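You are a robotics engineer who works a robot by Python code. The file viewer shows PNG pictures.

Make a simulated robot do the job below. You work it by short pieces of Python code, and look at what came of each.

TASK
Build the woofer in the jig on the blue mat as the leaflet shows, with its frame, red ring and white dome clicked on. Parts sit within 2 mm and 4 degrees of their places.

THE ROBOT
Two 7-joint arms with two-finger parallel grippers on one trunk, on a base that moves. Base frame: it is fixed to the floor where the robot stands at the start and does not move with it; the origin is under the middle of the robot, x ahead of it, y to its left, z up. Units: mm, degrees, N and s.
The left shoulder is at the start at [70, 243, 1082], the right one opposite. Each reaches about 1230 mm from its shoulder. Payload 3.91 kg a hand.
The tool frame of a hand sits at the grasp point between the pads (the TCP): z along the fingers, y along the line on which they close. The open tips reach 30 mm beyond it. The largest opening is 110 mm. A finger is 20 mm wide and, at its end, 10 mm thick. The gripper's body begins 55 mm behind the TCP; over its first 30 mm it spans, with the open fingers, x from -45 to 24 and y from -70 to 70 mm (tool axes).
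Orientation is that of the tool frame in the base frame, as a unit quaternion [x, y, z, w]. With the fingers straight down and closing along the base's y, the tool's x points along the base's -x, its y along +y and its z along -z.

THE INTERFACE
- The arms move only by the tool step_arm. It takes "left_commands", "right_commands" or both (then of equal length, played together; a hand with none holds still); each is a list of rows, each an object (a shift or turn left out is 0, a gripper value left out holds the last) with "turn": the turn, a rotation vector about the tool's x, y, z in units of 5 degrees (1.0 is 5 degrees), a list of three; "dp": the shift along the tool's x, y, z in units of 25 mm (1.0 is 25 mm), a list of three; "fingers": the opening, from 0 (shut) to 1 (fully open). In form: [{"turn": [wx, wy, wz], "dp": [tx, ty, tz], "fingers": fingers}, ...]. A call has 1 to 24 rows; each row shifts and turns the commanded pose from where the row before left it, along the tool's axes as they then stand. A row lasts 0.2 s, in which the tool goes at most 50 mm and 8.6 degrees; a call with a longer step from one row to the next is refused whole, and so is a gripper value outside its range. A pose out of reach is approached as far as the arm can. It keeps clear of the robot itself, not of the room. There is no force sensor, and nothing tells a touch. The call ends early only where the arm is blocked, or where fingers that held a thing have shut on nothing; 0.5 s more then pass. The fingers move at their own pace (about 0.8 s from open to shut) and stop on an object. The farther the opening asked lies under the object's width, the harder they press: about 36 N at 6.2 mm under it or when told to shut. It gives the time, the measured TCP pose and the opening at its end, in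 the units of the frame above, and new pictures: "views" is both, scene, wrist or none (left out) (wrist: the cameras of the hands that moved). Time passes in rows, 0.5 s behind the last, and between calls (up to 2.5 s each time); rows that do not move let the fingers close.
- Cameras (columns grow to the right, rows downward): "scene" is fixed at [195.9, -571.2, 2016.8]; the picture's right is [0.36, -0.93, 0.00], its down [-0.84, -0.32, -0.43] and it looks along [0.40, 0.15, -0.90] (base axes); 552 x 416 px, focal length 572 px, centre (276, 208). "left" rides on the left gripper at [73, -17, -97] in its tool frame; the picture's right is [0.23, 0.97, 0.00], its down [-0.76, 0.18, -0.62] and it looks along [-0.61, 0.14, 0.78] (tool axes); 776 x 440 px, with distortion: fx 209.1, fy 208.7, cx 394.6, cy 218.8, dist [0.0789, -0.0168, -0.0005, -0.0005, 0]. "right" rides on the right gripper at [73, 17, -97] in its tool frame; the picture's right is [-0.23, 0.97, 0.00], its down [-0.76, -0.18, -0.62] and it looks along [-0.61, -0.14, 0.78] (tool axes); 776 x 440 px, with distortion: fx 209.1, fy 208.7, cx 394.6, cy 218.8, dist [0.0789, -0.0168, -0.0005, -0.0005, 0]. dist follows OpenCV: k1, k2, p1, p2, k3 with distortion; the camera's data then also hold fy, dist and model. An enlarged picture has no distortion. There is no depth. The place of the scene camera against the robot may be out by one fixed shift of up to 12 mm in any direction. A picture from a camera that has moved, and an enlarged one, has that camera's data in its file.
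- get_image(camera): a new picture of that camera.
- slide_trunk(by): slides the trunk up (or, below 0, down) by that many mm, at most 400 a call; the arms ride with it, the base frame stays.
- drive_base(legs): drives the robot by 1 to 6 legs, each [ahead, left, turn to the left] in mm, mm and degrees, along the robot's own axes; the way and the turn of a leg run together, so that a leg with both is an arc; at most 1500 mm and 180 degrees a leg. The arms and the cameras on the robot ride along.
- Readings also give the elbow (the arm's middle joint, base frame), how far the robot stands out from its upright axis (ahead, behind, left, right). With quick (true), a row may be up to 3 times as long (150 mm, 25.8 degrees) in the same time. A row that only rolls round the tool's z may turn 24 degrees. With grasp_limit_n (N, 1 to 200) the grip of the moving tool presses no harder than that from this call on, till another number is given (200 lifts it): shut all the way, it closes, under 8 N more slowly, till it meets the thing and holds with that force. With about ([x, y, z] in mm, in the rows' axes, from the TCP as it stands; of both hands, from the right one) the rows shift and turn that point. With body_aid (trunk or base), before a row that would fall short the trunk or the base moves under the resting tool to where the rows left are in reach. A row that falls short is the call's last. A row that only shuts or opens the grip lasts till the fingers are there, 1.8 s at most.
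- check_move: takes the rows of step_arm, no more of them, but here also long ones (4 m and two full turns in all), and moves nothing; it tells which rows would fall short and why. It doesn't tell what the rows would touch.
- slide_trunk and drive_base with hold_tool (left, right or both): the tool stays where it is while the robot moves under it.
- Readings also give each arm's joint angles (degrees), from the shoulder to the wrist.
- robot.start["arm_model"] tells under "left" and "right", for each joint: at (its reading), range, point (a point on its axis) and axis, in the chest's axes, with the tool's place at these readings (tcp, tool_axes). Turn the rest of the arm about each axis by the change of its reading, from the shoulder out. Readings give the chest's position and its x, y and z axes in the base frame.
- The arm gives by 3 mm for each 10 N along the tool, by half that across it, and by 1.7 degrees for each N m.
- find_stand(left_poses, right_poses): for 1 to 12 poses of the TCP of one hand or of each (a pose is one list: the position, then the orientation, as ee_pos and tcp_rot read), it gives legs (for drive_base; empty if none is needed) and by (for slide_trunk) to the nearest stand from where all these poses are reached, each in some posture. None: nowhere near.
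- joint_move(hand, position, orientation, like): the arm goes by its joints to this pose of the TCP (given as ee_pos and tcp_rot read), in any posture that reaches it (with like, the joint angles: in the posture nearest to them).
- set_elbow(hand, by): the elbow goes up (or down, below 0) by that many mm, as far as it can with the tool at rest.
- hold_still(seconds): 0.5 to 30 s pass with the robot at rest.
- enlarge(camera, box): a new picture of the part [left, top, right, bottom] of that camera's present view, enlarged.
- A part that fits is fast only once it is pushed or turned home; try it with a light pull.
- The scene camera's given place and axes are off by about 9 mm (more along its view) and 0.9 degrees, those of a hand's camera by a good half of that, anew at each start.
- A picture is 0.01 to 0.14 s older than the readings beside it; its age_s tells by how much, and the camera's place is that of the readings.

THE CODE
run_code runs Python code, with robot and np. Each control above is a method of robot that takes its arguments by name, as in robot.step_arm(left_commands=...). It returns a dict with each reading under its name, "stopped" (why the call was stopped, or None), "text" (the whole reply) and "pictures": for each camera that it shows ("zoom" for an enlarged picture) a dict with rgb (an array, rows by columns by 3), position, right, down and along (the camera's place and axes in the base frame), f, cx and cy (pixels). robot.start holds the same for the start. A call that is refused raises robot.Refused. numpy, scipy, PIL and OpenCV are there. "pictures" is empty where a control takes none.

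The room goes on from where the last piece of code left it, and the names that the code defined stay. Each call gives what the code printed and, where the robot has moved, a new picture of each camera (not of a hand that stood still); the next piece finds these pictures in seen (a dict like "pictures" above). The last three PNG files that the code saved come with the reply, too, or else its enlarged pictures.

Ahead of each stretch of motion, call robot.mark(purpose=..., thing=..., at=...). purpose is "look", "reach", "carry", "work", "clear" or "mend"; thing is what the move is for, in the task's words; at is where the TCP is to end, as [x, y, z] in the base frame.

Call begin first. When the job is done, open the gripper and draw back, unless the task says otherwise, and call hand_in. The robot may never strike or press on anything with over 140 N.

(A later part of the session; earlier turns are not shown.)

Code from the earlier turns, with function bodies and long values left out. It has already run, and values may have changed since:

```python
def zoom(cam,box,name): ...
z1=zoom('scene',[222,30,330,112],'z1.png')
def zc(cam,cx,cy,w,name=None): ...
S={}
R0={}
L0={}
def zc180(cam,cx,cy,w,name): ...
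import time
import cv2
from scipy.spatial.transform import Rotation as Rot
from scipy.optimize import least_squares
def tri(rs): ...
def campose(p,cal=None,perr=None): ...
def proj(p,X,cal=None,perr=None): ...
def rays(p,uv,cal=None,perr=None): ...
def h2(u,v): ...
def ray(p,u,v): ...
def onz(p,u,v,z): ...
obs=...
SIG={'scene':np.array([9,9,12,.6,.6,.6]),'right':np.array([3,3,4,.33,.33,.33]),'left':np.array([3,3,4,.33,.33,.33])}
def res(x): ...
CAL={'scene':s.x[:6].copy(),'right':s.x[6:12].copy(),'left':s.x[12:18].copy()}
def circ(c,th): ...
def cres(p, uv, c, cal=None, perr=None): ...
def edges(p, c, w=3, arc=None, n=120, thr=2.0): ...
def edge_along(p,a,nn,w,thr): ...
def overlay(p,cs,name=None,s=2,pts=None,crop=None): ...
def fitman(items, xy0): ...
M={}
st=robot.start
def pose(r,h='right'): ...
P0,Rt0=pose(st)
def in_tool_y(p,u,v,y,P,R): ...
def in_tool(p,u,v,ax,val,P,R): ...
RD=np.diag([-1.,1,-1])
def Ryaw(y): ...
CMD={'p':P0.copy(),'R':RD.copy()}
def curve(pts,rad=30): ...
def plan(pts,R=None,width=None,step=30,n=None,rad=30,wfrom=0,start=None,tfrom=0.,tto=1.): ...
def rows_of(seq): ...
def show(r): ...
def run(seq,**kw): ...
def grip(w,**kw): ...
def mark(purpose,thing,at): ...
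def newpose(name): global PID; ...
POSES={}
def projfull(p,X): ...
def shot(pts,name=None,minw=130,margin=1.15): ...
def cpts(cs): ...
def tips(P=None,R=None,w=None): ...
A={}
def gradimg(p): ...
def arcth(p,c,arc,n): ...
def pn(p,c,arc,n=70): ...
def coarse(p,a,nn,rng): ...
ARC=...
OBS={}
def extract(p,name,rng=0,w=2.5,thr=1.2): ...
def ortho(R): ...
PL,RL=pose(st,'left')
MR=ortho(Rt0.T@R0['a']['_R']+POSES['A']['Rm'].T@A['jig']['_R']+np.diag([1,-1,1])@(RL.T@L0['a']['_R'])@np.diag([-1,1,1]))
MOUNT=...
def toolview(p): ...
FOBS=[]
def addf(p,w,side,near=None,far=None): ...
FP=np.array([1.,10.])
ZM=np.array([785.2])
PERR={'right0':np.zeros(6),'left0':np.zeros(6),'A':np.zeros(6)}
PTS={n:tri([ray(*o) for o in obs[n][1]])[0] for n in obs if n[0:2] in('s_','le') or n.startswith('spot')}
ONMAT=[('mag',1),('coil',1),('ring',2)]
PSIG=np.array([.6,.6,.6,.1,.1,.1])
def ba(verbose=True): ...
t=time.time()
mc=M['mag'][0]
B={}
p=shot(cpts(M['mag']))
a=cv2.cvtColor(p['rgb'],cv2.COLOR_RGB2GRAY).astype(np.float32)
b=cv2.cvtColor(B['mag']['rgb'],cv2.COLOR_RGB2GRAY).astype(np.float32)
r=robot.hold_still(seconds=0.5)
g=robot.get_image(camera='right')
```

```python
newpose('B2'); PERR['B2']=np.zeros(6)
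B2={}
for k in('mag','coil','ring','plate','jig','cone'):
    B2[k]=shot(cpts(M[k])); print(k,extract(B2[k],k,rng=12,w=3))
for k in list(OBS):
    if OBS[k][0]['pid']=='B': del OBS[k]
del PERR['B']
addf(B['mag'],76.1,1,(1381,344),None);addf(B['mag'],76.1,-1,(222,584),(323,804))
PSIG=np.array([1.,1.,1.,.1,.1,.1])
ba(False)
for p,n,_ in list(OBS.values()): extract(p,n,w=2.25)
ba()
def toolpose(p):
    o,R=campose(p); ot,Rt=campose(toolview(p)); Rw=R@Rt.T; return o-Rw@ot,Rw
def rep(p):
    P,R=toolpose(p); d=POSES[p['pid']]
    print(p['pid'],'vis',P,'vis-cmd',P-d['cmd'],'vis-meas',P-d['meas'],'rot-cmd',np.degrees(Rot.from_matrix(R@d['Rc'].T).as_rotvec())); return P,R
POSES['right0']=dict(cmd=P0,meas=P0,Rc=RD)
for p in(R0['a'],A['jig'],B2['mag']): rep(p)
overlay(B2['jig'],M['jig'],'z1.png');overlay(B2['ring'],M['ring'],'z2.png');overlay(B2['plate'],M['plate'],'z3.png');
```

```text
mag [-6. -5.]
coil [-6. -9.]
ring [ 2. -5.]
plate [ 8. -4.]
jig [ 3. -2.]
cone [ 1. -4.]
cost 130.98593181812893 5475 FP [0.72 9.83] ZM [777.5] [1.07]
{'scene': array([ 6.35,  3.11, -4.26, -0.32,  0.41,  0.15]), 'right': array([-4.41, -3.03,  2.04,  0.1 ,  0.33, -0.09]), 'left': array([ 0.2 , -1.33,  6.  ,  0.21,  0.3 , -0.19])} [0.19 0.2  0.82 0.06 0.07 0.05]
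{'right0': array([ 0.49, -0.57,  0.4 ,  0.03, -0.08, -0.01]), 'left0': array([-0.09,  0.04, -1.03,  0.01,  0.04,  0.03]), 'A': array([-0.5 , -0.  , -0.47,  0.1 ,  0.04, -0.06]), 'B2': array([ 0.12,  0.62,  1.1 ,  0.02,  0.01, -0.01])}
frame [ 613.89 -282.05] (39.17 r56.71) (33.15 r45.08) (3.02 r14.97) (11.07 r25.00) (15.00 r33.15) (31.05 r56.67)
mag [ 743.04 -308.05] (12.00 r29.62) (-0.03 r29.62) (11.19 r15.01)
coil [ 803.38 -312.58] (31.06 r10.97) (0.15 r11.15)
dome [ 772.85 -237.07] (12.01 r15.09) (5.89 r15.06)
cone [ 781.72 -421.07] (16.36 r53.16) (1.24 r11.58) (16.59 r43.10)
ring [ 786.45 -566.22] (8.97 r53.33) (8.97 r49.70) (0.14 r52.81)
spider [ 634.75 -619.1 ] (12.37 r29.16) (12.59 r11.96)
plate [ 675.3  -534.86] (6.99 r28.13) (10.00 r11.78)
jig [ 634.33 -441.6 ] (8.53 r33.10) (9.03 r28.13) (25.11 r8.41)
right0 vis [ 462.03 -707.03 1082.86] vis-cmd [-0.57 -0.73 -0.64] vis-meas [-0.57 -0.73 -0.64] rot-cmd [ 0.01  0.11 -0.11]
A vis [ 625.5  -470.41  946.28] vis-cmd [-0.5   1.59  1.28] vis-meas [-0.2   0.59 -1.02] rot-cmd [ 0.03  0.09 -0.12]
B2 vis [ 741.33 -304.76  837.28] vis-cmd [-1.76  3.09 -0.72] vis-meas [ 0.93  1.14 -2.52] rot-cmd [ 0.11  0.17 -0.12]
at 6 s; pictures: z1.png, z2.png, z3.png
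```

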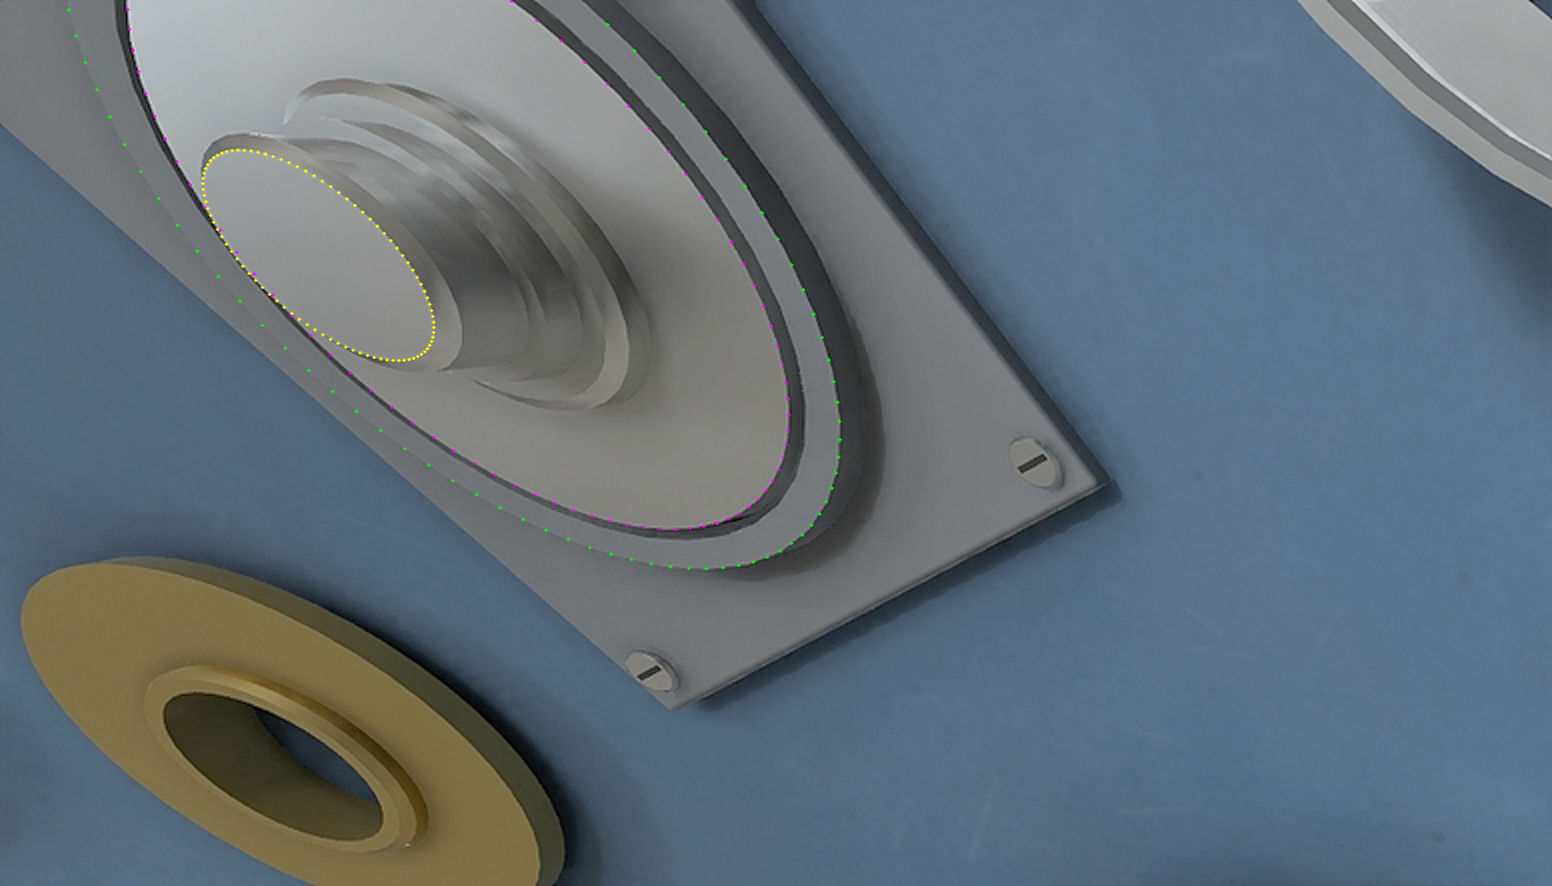

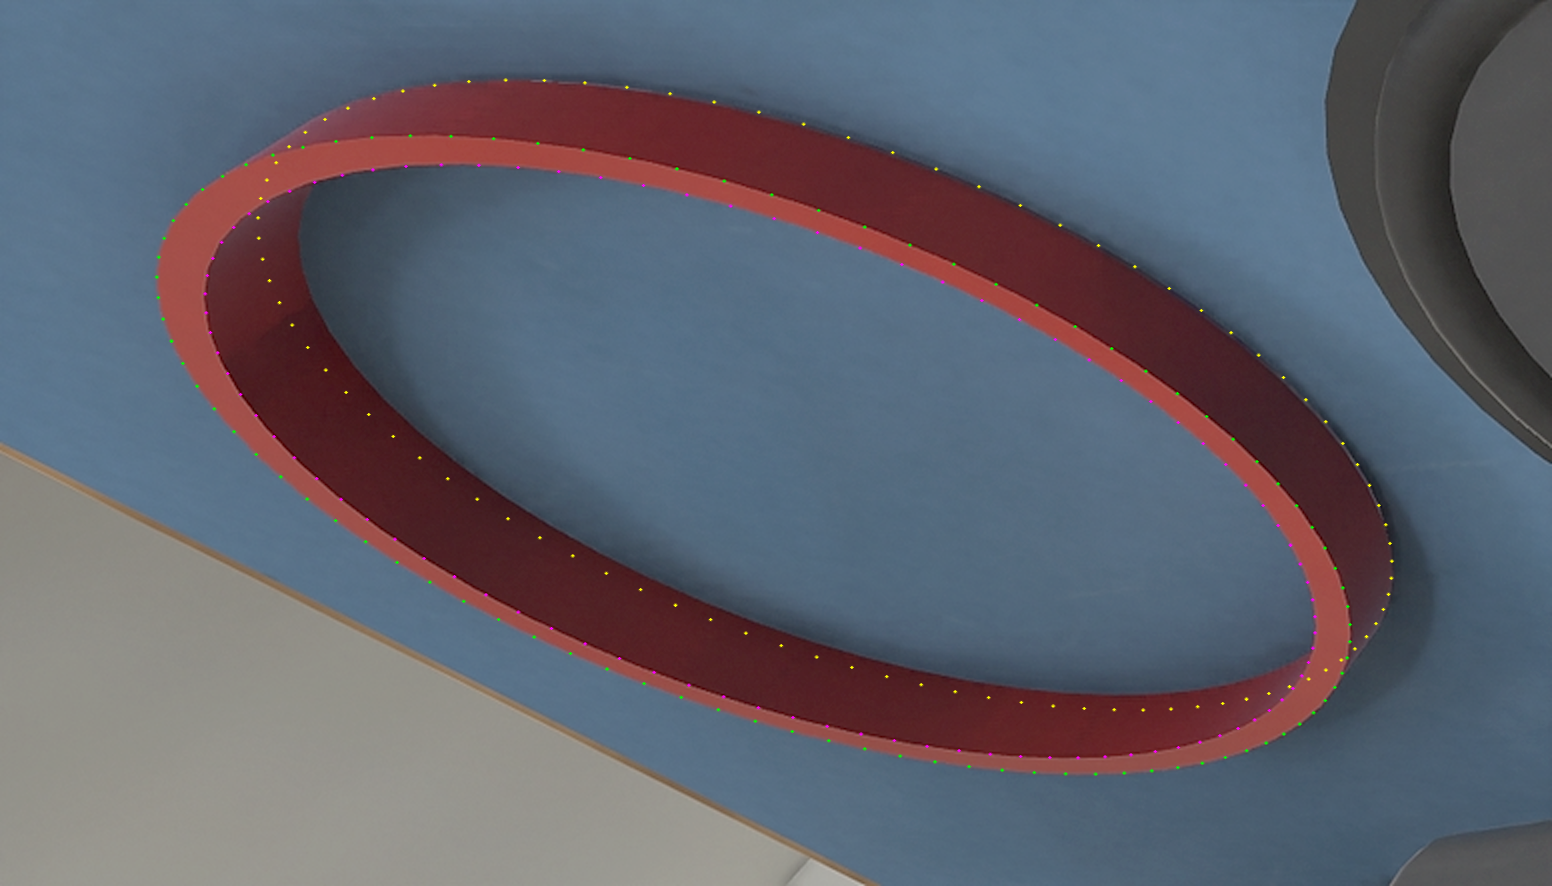

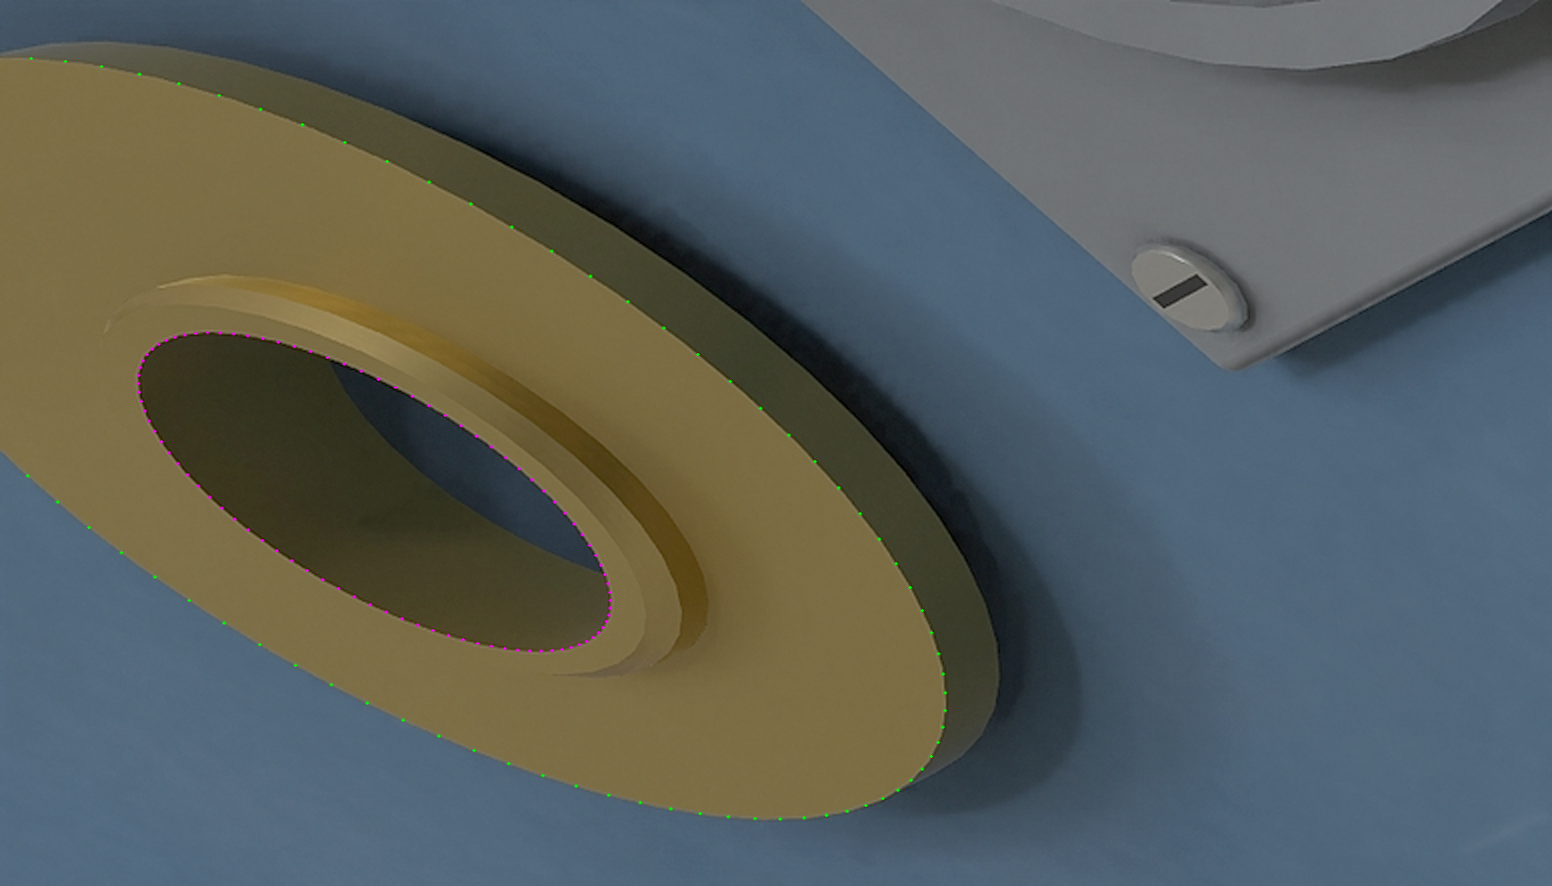

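```python
zm=float(ZM[0])
def fix(p):
    P,R=rep(p); CMD['p']=P.copy(); CMD['R']=R.copy(); return P,R
fix(B2['mag'])
J=M['jig'][0][:2].copy(); mc=M['mag'][0]
mark('reach','black magnet ring',[mc[0],mc[1],zm+33])
seq=plan([[mc[0],mc[1],zm+33]],R=RD,n=5)
r=run(seq+[(seq[-1][0],RD,0)])
mark('carry','black magnet ring',[J[0],J[1],zm+42])
r=run(plan([[mc[0],mc[1],zm+72],[J[0],J[1],zm+72],[J[0],J[1],zm+63]],step=18,rad=25))
def locate(name,objs,rng=16):
    newpose(name); PERR[name]=np.zeros(6); D={}
    for k in objs:
        D[k]=shot(cpts(M[k])); sh=extract(D[k],k,rng=rng,w=3); print(k,sh,end=' ')
    print()
    refit(D); return D
def refit(D):
    name=next(iter(D.values()))['pid']; ks=[k for k in D if k in M and (id(D[k]),k) in OBS]
    def f(x,raw=False):
        r=[x/PSIG]; out={}
        for k in ks:
            p,n,es=OBS[(id(D[k]),k)]
            e=np.concatenate([cres(p,uv,c,None,{name:x}) for c,uv in zip(M[n],es) if len(uv)]+[np.zeros(0)]); out[k]=(len(e),round(float(np.median(abs(e))),2) if len(e) else None)
            e=e/0.6; r.append(np.sign(e)*np.sqrt(np.log1p(e*e))*0.35)
        return out if raw else np.concatenate(r)
    for it in range(2):
        PERR[name]=least_squares(f,PERR[name]).x
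        for k in ks: extract(D[k],k,w=2.5)
    s=least_squares(f,PERR[name]); PERR[name]=s.x
    print('perr',s.x,'sd',np.sqrt(np.diag(np.linalg.inv(s.jac.T@s.jac))),f(s.x,True)); fix(D[ks[0]])
C=locate('C',['plate','cone','ring','spider','jig'])
overlay(C['jig'],M['jig'],'z1.png');
```

```text
B2 vis [ 741.33 -304.76  837.28] vis-cmd [-1.76  3.09 -0.72] vis-meas [ 0.93  1.14 -2.52] rot-cmd [ 0.11  0.17 -0.12]
t 8.6 cmd [ 743.04 -308.05  810.5 ] meas-cmd [-0.44 -2.75  1.6 ] rot [ 0.    0.   -0.11] w 57.5 stopped None chest [12.3, -2.3, 1083.1]
t 11.4 cmd [ 634.33 -441.6   840.5 ] meas-cmd [ 1.77 -2.7   1.5 ] rot [ 0.    0.   -0.11] w 57.5 stopped None chest [10.4, -4.4, 1081.0]
plate [-3. -1.] cone [7. 1.] ring [-15.  -9.] spider [-9.  0.] jig [ 2. -3.] 
perr [ 1.1  -0.61 -1.08  0.06 -0.02 -0.04] sd [0.05 0.05 0.12 0.04 0.04 0.02] {'plate': (96, 0.27), 'cone': (63, 1.15), 'ring': (55, 0.93), 'spider': (105, 0.2), 'jig': (131, 0.19)}
C vis [ 635.93 -443.49  841.4 ] vis-cmd [ 1.6  -1.89  0.9 ] vis-meas [-0.17  0.81 -0.6 ] rot-cmd [-0.01  0.02 -0.09]
at 11 s; pictures: scene, right, z1.png
```

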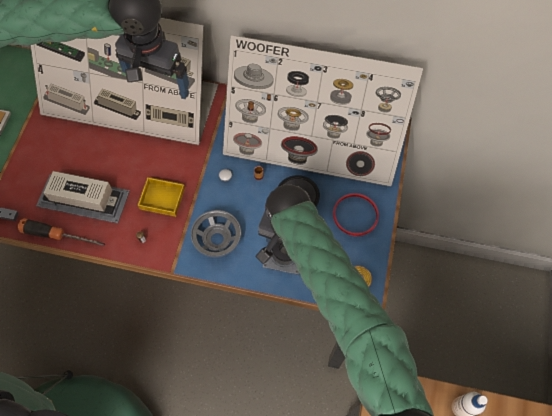

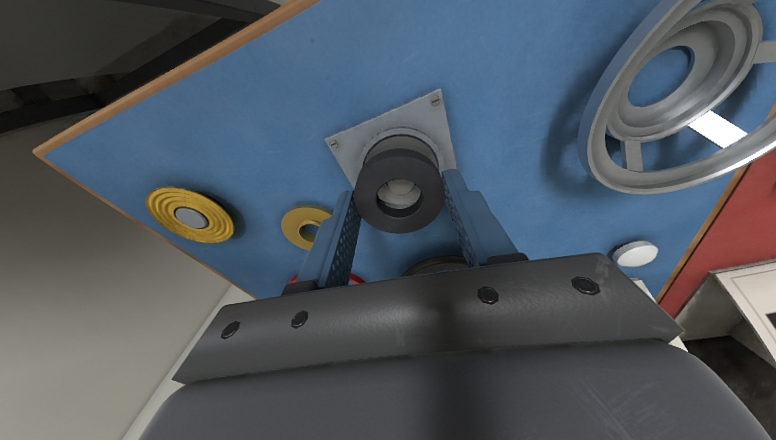

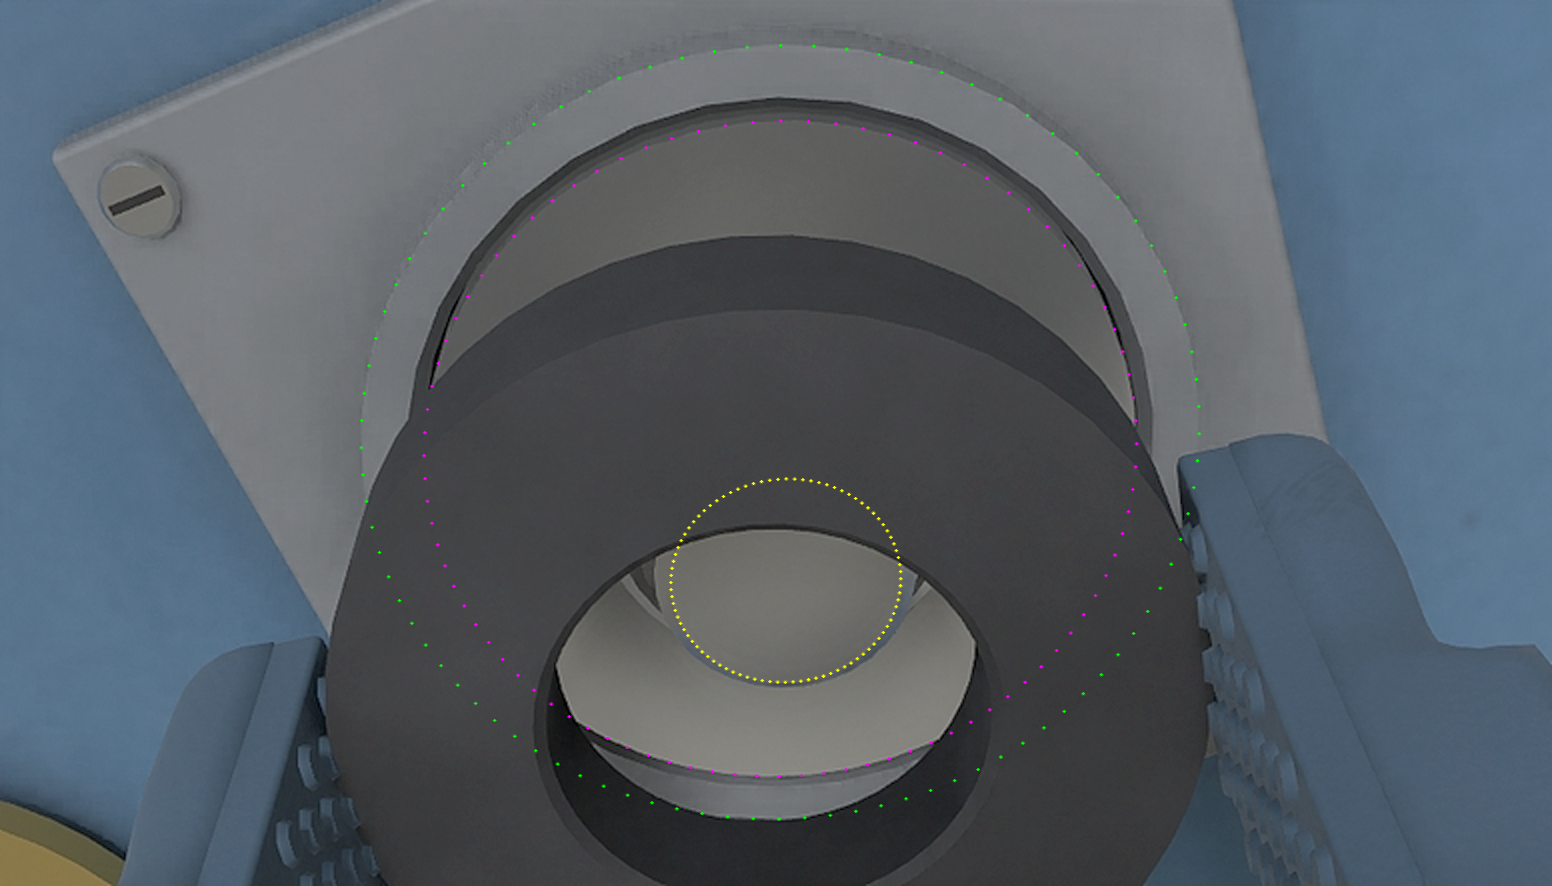

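```python
SHAPE={k:[np.array([0,0,c[2]-zm,c[3]]) for c in M[k]] for k in M}
def objview(p,T):
    o,R=campose(p); Ro=Rot.from_rotvec(np.radians([T[3],T[4],0])).as_matrix()
    if '_g' not in p: p['_g']=cv2.GaussianBlur(p['rgb'].astype(np.float32),(0,0),0.7)
    gradimg(p)
    q={k:p[k] for k in('rgb','f','cx','cy','_g','_gm')}; q.update(position=Ro.T@(o-T[:3]),_R=Ro.T@R,pid=None,cam='ideal'); return q
CAL['ideal']=np.zeros(6); SIG['ideal']=np.ones(6)*1e-3
def fitobj(ps,name,T0,rng=16,tilt=1.0,zs=5.,shape=None,arcs=None,save=None,thr=1.0):
    ps=ps if isinstance(ps,list) else [ps]
    T=np.r_[T0,np.zeros(5-len(T0))].astype(float); Ti=T.copy(); shape=shape or SHAPE[name]; arcs=arcs or ARC[name]
    for it,w in enumerate((4,3,2.5,2.25)):
        E=[]
        for p in ps:
            q=objview(p,T); L=[pn(q,c,arc,120) for c,arc in zip(shape,arcs)]
            sh=coarse(q,np.vstack([l[0] for l in L]),np.vstack([l[1] for l in L]),rng) if it==0 and rng else 0
            E.append([edge_along(q,a+sh,nn,w,thr) for a,nn in L])
        def f(x,raw=False):
            es=[cres(objview(p,x),uv,c) if len(uv) else np.zeros(0) for p,e in zip(ps,E) for c,uv in zip(shape,e)]
            if raw: return [(len(e),round(float(np.median(e)),2),round(float(np.median(abs(e))),2)) for e in es if len(e)]
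            e=np.concatenate(es)/0.6
            return np.r_[np.sign(e)*np.sqrt(np.log1p(e*e))*0.35,(x[3:]-Ti[3:])/tilt,(x[2]-Ti[2])/zs]
        s=least_squares(f,T); T=s.x
    print(name,'xy-J',T[:2]-J,'base z',round(T[2]-zm,2),'tilt',T[3:],'sd',np.sqrt(np.diag(np.linalg.inv(s.jac.T@s.jac))),f(T,True))
    if save: overlay(objview(ps[0],T),shape,save)
    return T
def placed(name,T): return [c+np.r_[T[:3],0] for c in SHAPE[name]]
T0=CMD['p']-[0,0,33]
pm=shot(cpts(placed('mag',T0)))
T=fitobj(pm,'mag',T0,save='z1.png'); print('in hand',T[:3]-CMD['p'])
```

```text
mag xy-J [ 1.54 -2.01] base z 30.38 tilt [-0.16 -0.1 ] sd [0.09 0.04 0.12 0.19 0.16] [(118, 0.05, 0.13), (40, -0.06, 0.09), (120, -0.04, 0.07)]
in hand [ -0.06  -0.12 -33.52]
at 11 s; pictures: z1.png
```

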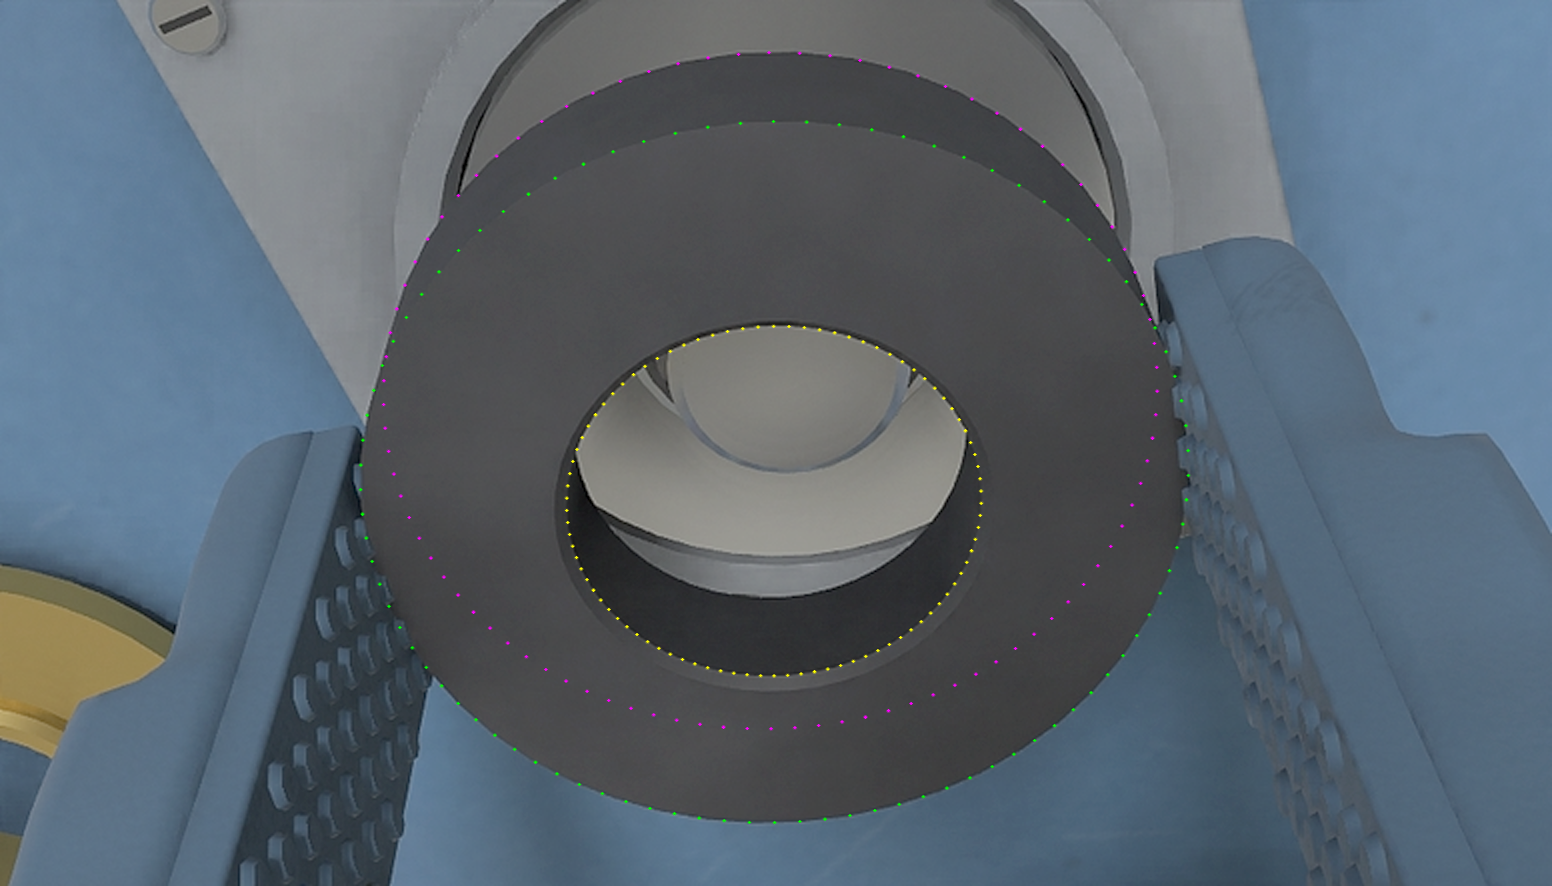

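```python
def setdown(T,zbase,n=6,frac=0.4,R=None):
    off=T[:3]-CMD['p']; end=np.r_[J,zm+zbase]-off
    mid=end.copy(); mid[2]=CMD['p'][2]+frac*(end[2]-CMD['p'][2])
    return plan([mid,end],n=n,rad=4,R=R)
seq=setdown(T,8.9); mark('carry','black magnet ring',seq[-1][0])
r=run(seq)
ARC['jig']=['near2','near2',None]
D=locate('D',['plate','spider','frame','jig'])
pm=shot(cpts(placed('mag',np.r_[J,zm+9])),margin=1.3)
T=fitobj(pm,'mag',np.r_[J,zm+9],save='z1.png'); print('in hand',T[:3]-CMD['p'])
```

```text
t 12.9 cmd [ 634.39 -441.48  819.92] meas-cmd [-0.89  0.48  1.58] rot [ 0.12 -0.13  0.09] w 57.5 stopped None chest [10.2, -4.4, 1081.1]
plate [-6.  3.] spider [-12.   3.] frame [ 2. -1.] jig [-1. -1.] 
perr [ 0.61  0.06 -0.87  0.09  0.05 -0.01] sd [0.05 0.05 0.04 0.02 0.05 0.02] {'plate': (90, 0.16), 'spider': (105, 0.23), 'frame': (249, 0.14), 'jig': (101, 1.15)}
D vis [ 633.58 -441.12  820.21] vis-cmd [-0.81  0.36  0.29] vis-meas [ 0.08 -0.12 -1.29] rot-cmd [ 0.02 -0.01  0.04]
mag xy-J [-0.79  0.37] base z 9.2 tilt [-0.1 -0.2] sd [0.09 0.04 0.13 0.21 0.18] [(119, 0.02, 0.12), (40, -0.07, 0.1), (119, -0.03, 0.06)]
in hand [ -0.03  -0.1  -33.51]
at 13 s; pictures: scene, right, z1.png
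```

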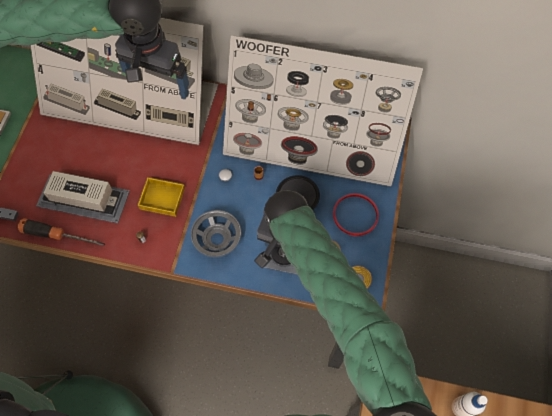

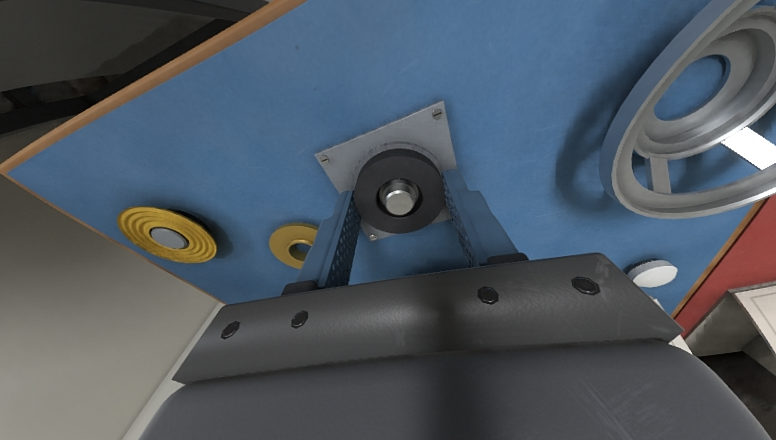

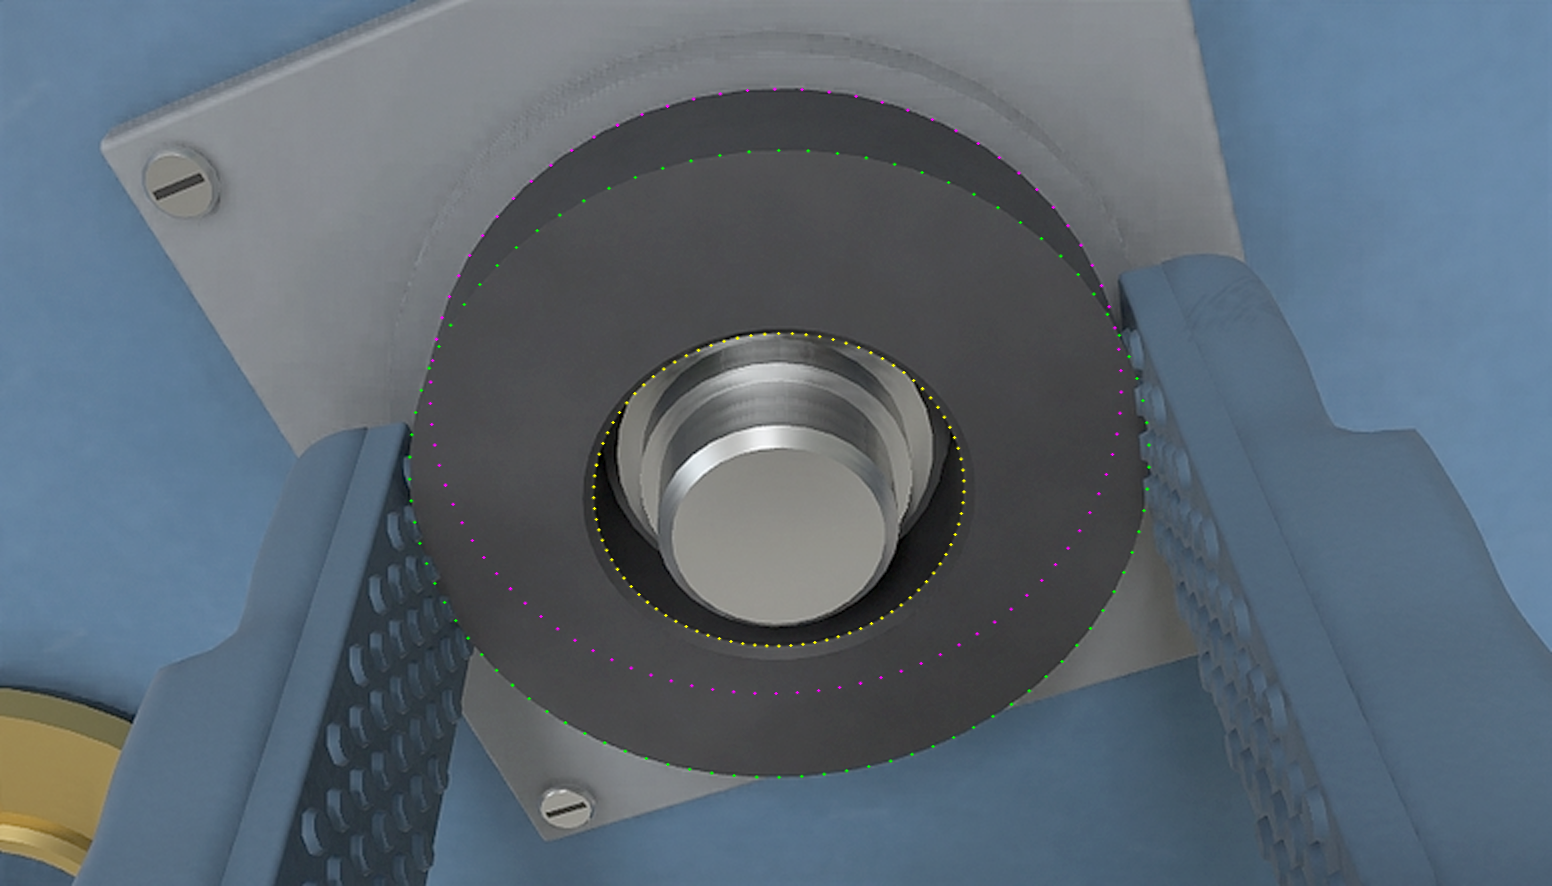

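```python
Tp=fitobj(pm,'pole',np.r_[J,zm],shape=[SHAPE['jig'][2]],arcs=['near2'],tilt=.01,zs=.01,rng=8)
SCR=np.array([PTS[k] for k in('s_nr','s_nl','s_fl','s_fr')]); print(SCR,SCR.mean(0)[:2]-J)
print((proj(pm,SCR)+.5)*2-.5)
for u,v in[(775,425),(775,381),(775,362),(775,398)]:
    o,d=ray(pm,u,v); print([(z,round(float(np.linalg.norm((o+d*(zm+z-o[2])/d[2])[:2]-Tp[:2])),2)) for z in (12,15,16,17,18,24)])
```

```text
pole xy-J [-0.29  0.14] base z 0.0 tilt [-0.  0.] sd [0.06 0.05 0.01 0.01 0.01] [(59, -0.01, 0.05)]
[[ 602.9  -483.65  782.52]
 [ 592.19 -410.13  782.35]
 [ 665.82 -399.46  782.87]
 [ 676.19 -472.91  782.98]] [-0.05  0.06]
[[ 180.2   184.47]
 [1079.34 -178.74]
 [1268.05  606.04]
 [ 566.14  808.89]]
[(12, 2.58), (15, 4.37), (16, 4.96), (17, 5.56), (18, 6.15), (24, 9.73)]
[(12, 6.78), (15, 8.47), (16, 9.03), (17, 9.59), (18, 10.15), (24, 13.52)]
[(12, 8.55), (15, 10.19), (16, 10.74), (17, 11.29), (18, 11.83), (24, 15.12)]
[(12, 5.18), (15, 6.9), (16, 7.48), (17, 8.05), (18, 8.62), (24, 12.07)]
at 13 s; pictures: none, as the robot has not moved
```

```python
pc=M['plate'][0]
p1=CMD['p']+[0.5,-0.25,-0.1]
mark('clear','black magnet ring',p1)
r=run([(p1,RD,None),(p1,RD,72)])
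mark('reach','brass top plate',[pc[0],pc[1],zm+33.6])
r=run(plan([[p1[0],p1[1],zm+70],[pc[0],pc[1],zm+70],[pc[0],pc[1],zm+42]],R=RD,step=17,rad=18))
del M['mag']
E=locate('E',['plate','spider','ring','frame'])
r=robot.hold_still(seconds=0.8); show(r)
E=locate('E2',['plate','spider','ring','frame'])
pm=shot(cpts(placed('mag',np.r_[J,zm+9])),margin=1.3)
T=fitobj(pm,'mag',np.r_[J,zm+9],save='z1.png')
Tp=fitobj(pm,'pole',np.r_[J,zm],shape=[SHAPE['jig'][2]],arcs=['near2'],tilt=.01,zs=.01,rng=8)
```

```text
t 13.6 cmd [ 634.08 -441.37  820.11] meas-cmd [-0.28  0.27  0.89] rot [-0.23 -0.11  0.  ] w 71.3 stopped None chest [10.3, -4.3, 1081.0]
t 15.8 cmd [ 675.3  -534.86  819.5 ] meas-cmd [-0.   -0.64  0.8 ] rot [-0.23 -0.23  0.11] w 71.3 stopped None chest [10.2, -4.8, 1081.1]
plate [-2.  7.] spider [-5.  5.] ring [-2.  6.] frame [0. 0.] 
perr [-0.28  0.33 -1.25 -0.03 -0.06 -0.  ] sd [0.05 0.05 0.08 0.06 0.04 0.03] {'plate': (140, 0.14), 'spider': (105, 0.17), 'ring': (91, 0.34), 'frame': (0, None)}
E vis [ 675.12 -535.71  819.77] vis-cmd [-0.18 -0.85  0.27] vis-meas [-0.18 -0.21 -0.53] rot-cmd [-0.24 -0.18  0.01]
t 16.6 cmd [ 675.12 -535.71  819.77] meas-cmd [0.28 0.51 0.63] rot [ 0.01 -0.05  0.11] w 71.3 stopped None chest [10.1, -4.8, 1081.0]
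plate [-2.  7.] spider [-5.  6.] ring [-2.  7.] frame [0. 0.] 
perr [-0.34  0.33 -1.15  0.01 -0.03 -0.01] sd [0.05 0.05 0.08 0.06 0.04 0.03] {'plate': (140, 0.11), 'spider': (105, 0.17), 'ring': (93, 0.21), 'frame': (0, None)}
E2 vis [ 675.19 -535.41  819.88] vis-cmd [0.07 0.3  0.11] vis-meas [-0.21 -0.21 -0.52] rot-cmd [0.04 0.02 0.  ]
mag xy-J [-0.44  0.46] base z 9.24 tilt [-0.05 -0.01] sd [0.07 0.16 0.2  0.23 0.21] [(104, 0.05, 0.11), (30, -0.74, 0.8), (120, -0.01, 0.06)]
pole xy-J [-1.55 -1.6 ] base z 0.0 tilt [-0.  0.] sd [0.1  0.1  0.01 0.01 0.01] [(58, -0.27, 0.59)]
at 17 s; pictures: scene, right, z1.png
```

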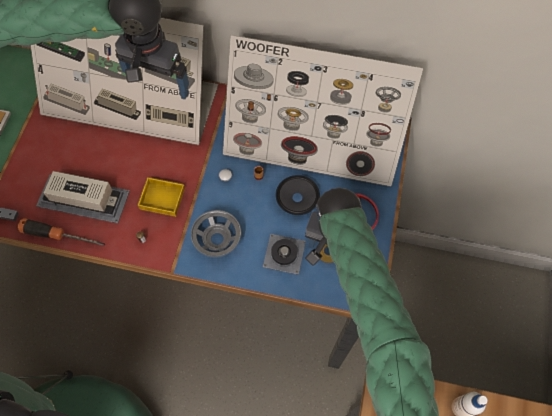

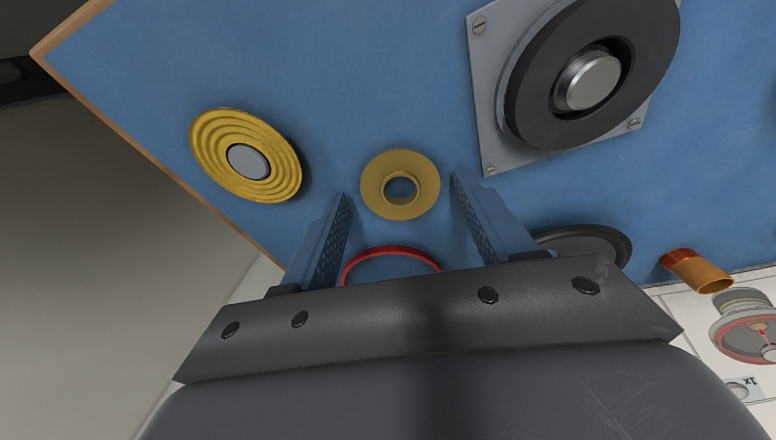

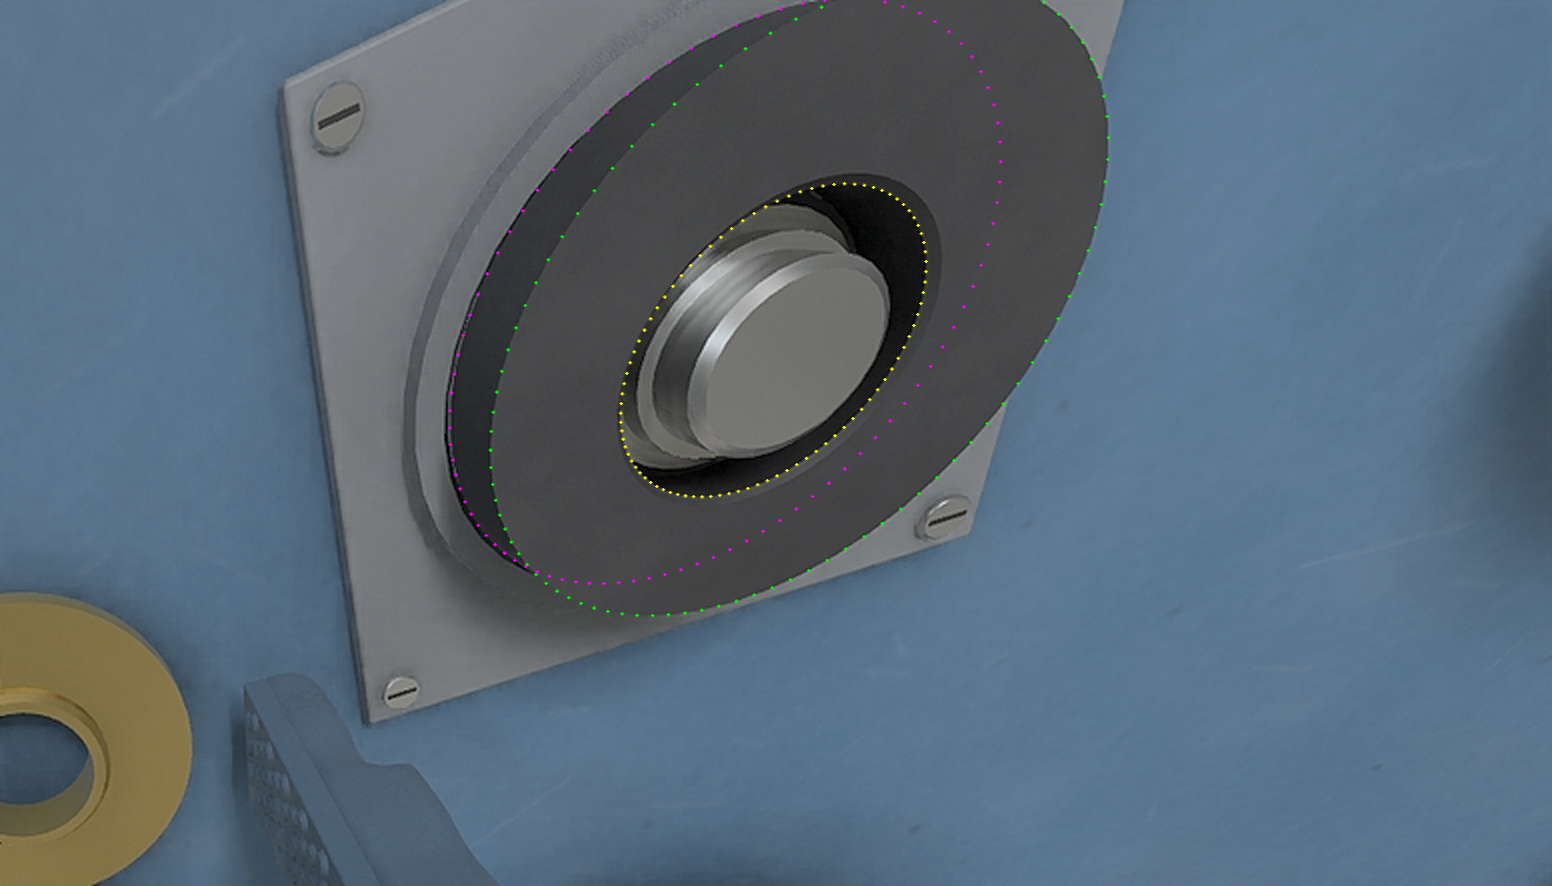

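```python
M['magP']=placed('mag',T); ARC['magP']=[None,'near',None]
mark('reach','brass top plate',[pc[0],pc[1],zm+33.3])
seq=plan([[pc[0],pc[1],zm+33.3]],R=RD,n=3)
r=run(seq+[(seq[-1][0],RD,0)])
del M['plate']
mark('carry','brass top plate',[J[0],J[1],zm+51.5])
seq=plan([[pc[0],pc[1],zm+70],[J[0],J[1],zm+70],[J[0],J[1],zm+61]],step=14,rad=22)
r=run(seq+seq[-1:]*2)
F=locate('F',['magP','spider','frame','jig','dome'])
T0=CMD['p']-[0,0,33.5]
pm=shot(cpts(placed('plate',T0)),margin=1.3)
T=fitobj(pm,'plate',T0,save='z1.png'); print('in hand',T[:3]-CMD['p'])
```

```text
t 18.9 cmd [ 675.3  -534.86  810.8 ] meas-cmd [-1.1   3.06  1.3 ] rot [0.23 0.   0.11] w 54.6 stopped None chest [10.2, -4.7, 1081.0]
t 21.4 cmd [ 634.33 -441.6   838.5 ] meas-cmd [-0.53  0.5   0.8 ] rot [0.23 0.   0.11] w 54.6 stopped None chest [10.2, -4.6, 1081.2]
magP [-4. -1.] spider [-6.  1.] frame [-2. -1.] jig [-5. -2.] dome [-3. -2.] 
perr [ 0.38  0.55 -0.08  0.07  0.02 -0.05] sd [0.03 0.05 0.03 0.01 0.03 0.01] {'magP': (86, 0.29), 'spider': (105, 0.18), 'frame': (269, 0.14), 'jig': (92, 1.13), 'dome': (58, 0.13)}
F vis [ 634.15 -441.48  838.78] vis-cmd [-0.18  0.12  0.28] vis-meas [ 0.35 -0.38 -0.52] rot-cmd [ 0.27  0.16 -0.02]
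plate xy-J [-0.69  0.19] base z 28.88 tilt [ 0.69 -0.  ] sd [0.11 0.04 0.16 0.19 0.19] [(120, 0.07, 0.13), (120, -0.1, 0.12)]
in hand [ -0.51   0.07 -32.4 ]
at 21 s; pictures: scene, right, z1.png
```

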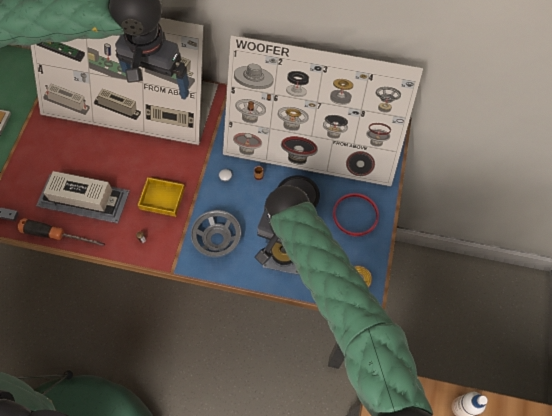

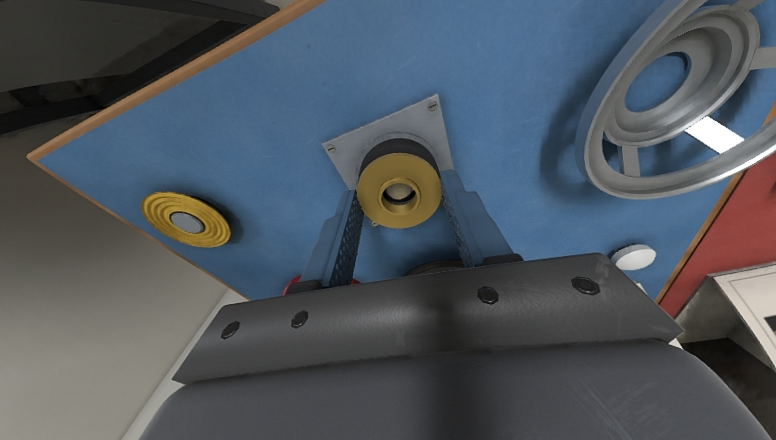

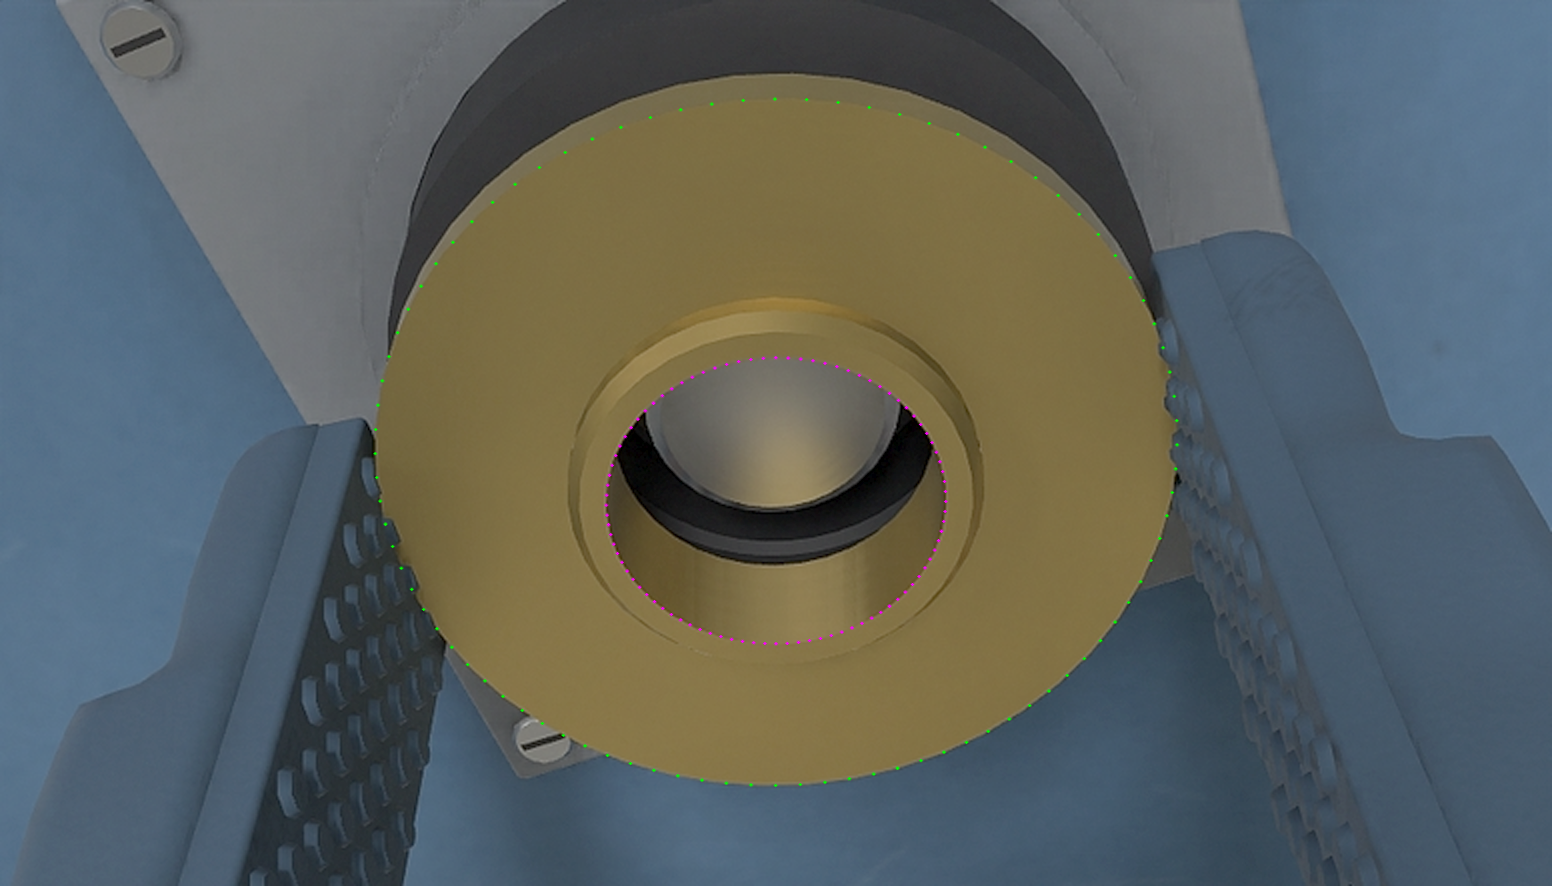

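```python
J0=J.copy(); J=J0+[-0.3,0.3]
seq=setdown(T,18.7,n=5); mark('carry','brass top plate',seq[-1][0])
r=run(seq)
G=locate('G',['spider','frame','dome','jig'])
T0=CMD['p']-[0.5,0,32.4]
pm=shot(cpts(placed('plate',T0)),margin=1.3)
T=fitobj(pm,'plate',T0,save='z1.png'); print('in hand',T[:3]-CMD['p'])
if T[2]-zm<19.6 and np.linalg.norm(T[:2]-J)<1:
    mark('clear','brass top plate',CMD['p']); r=grip(66)
    G=locate('G2',['spider','frame','dome','jig'])
    pm=shot(cpts(placed('plate',T0)),margin=1.3)
    T=fitobj(pm,'plate',T[:3],save='z2.png')
```

```text
t 22.8 cmd [ 634.54 -441.37  828.6 ] meas-cmd [0.16 1.17 2.9 ] rot [-0.15 -0.05  0.13] w 54.6 stopped None chest [10.6, -3.1, 1082.3]
spider [8. 3.] frame [-2.  1.] dome [-5. -2.] jig [2. 1.] 
perr [-0.83 -0.07  0.52  0.04 -0.07 -0.06] sd [0.04 0.06 0.03 0.01 0.03 0.01] {'spider': (105, 0.19), 'frame': (259, 0.16), 'dome': (58, 0.15), 'jig': (108, 0.9)}
G vis [ 634.82 -440.29  829.73] vis-cmd [0.28 1.08 1.13] vis-meas [ 0.12 -0.09 -1.77] rot-cmd [-0.14 -0.01 -0.01]
plate xy-J [0.29 1.01] base z 19.82 tilt [ 0.55 -0.03] sd [0.11 0.04 0.16 0.19 0.19] [(120, 0.06, 0.12), (120, -0.09, 0.1)]
in hand [ -0.51   0.   -32.42]
at 23 s; pictures: scene, right, z1.png
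```

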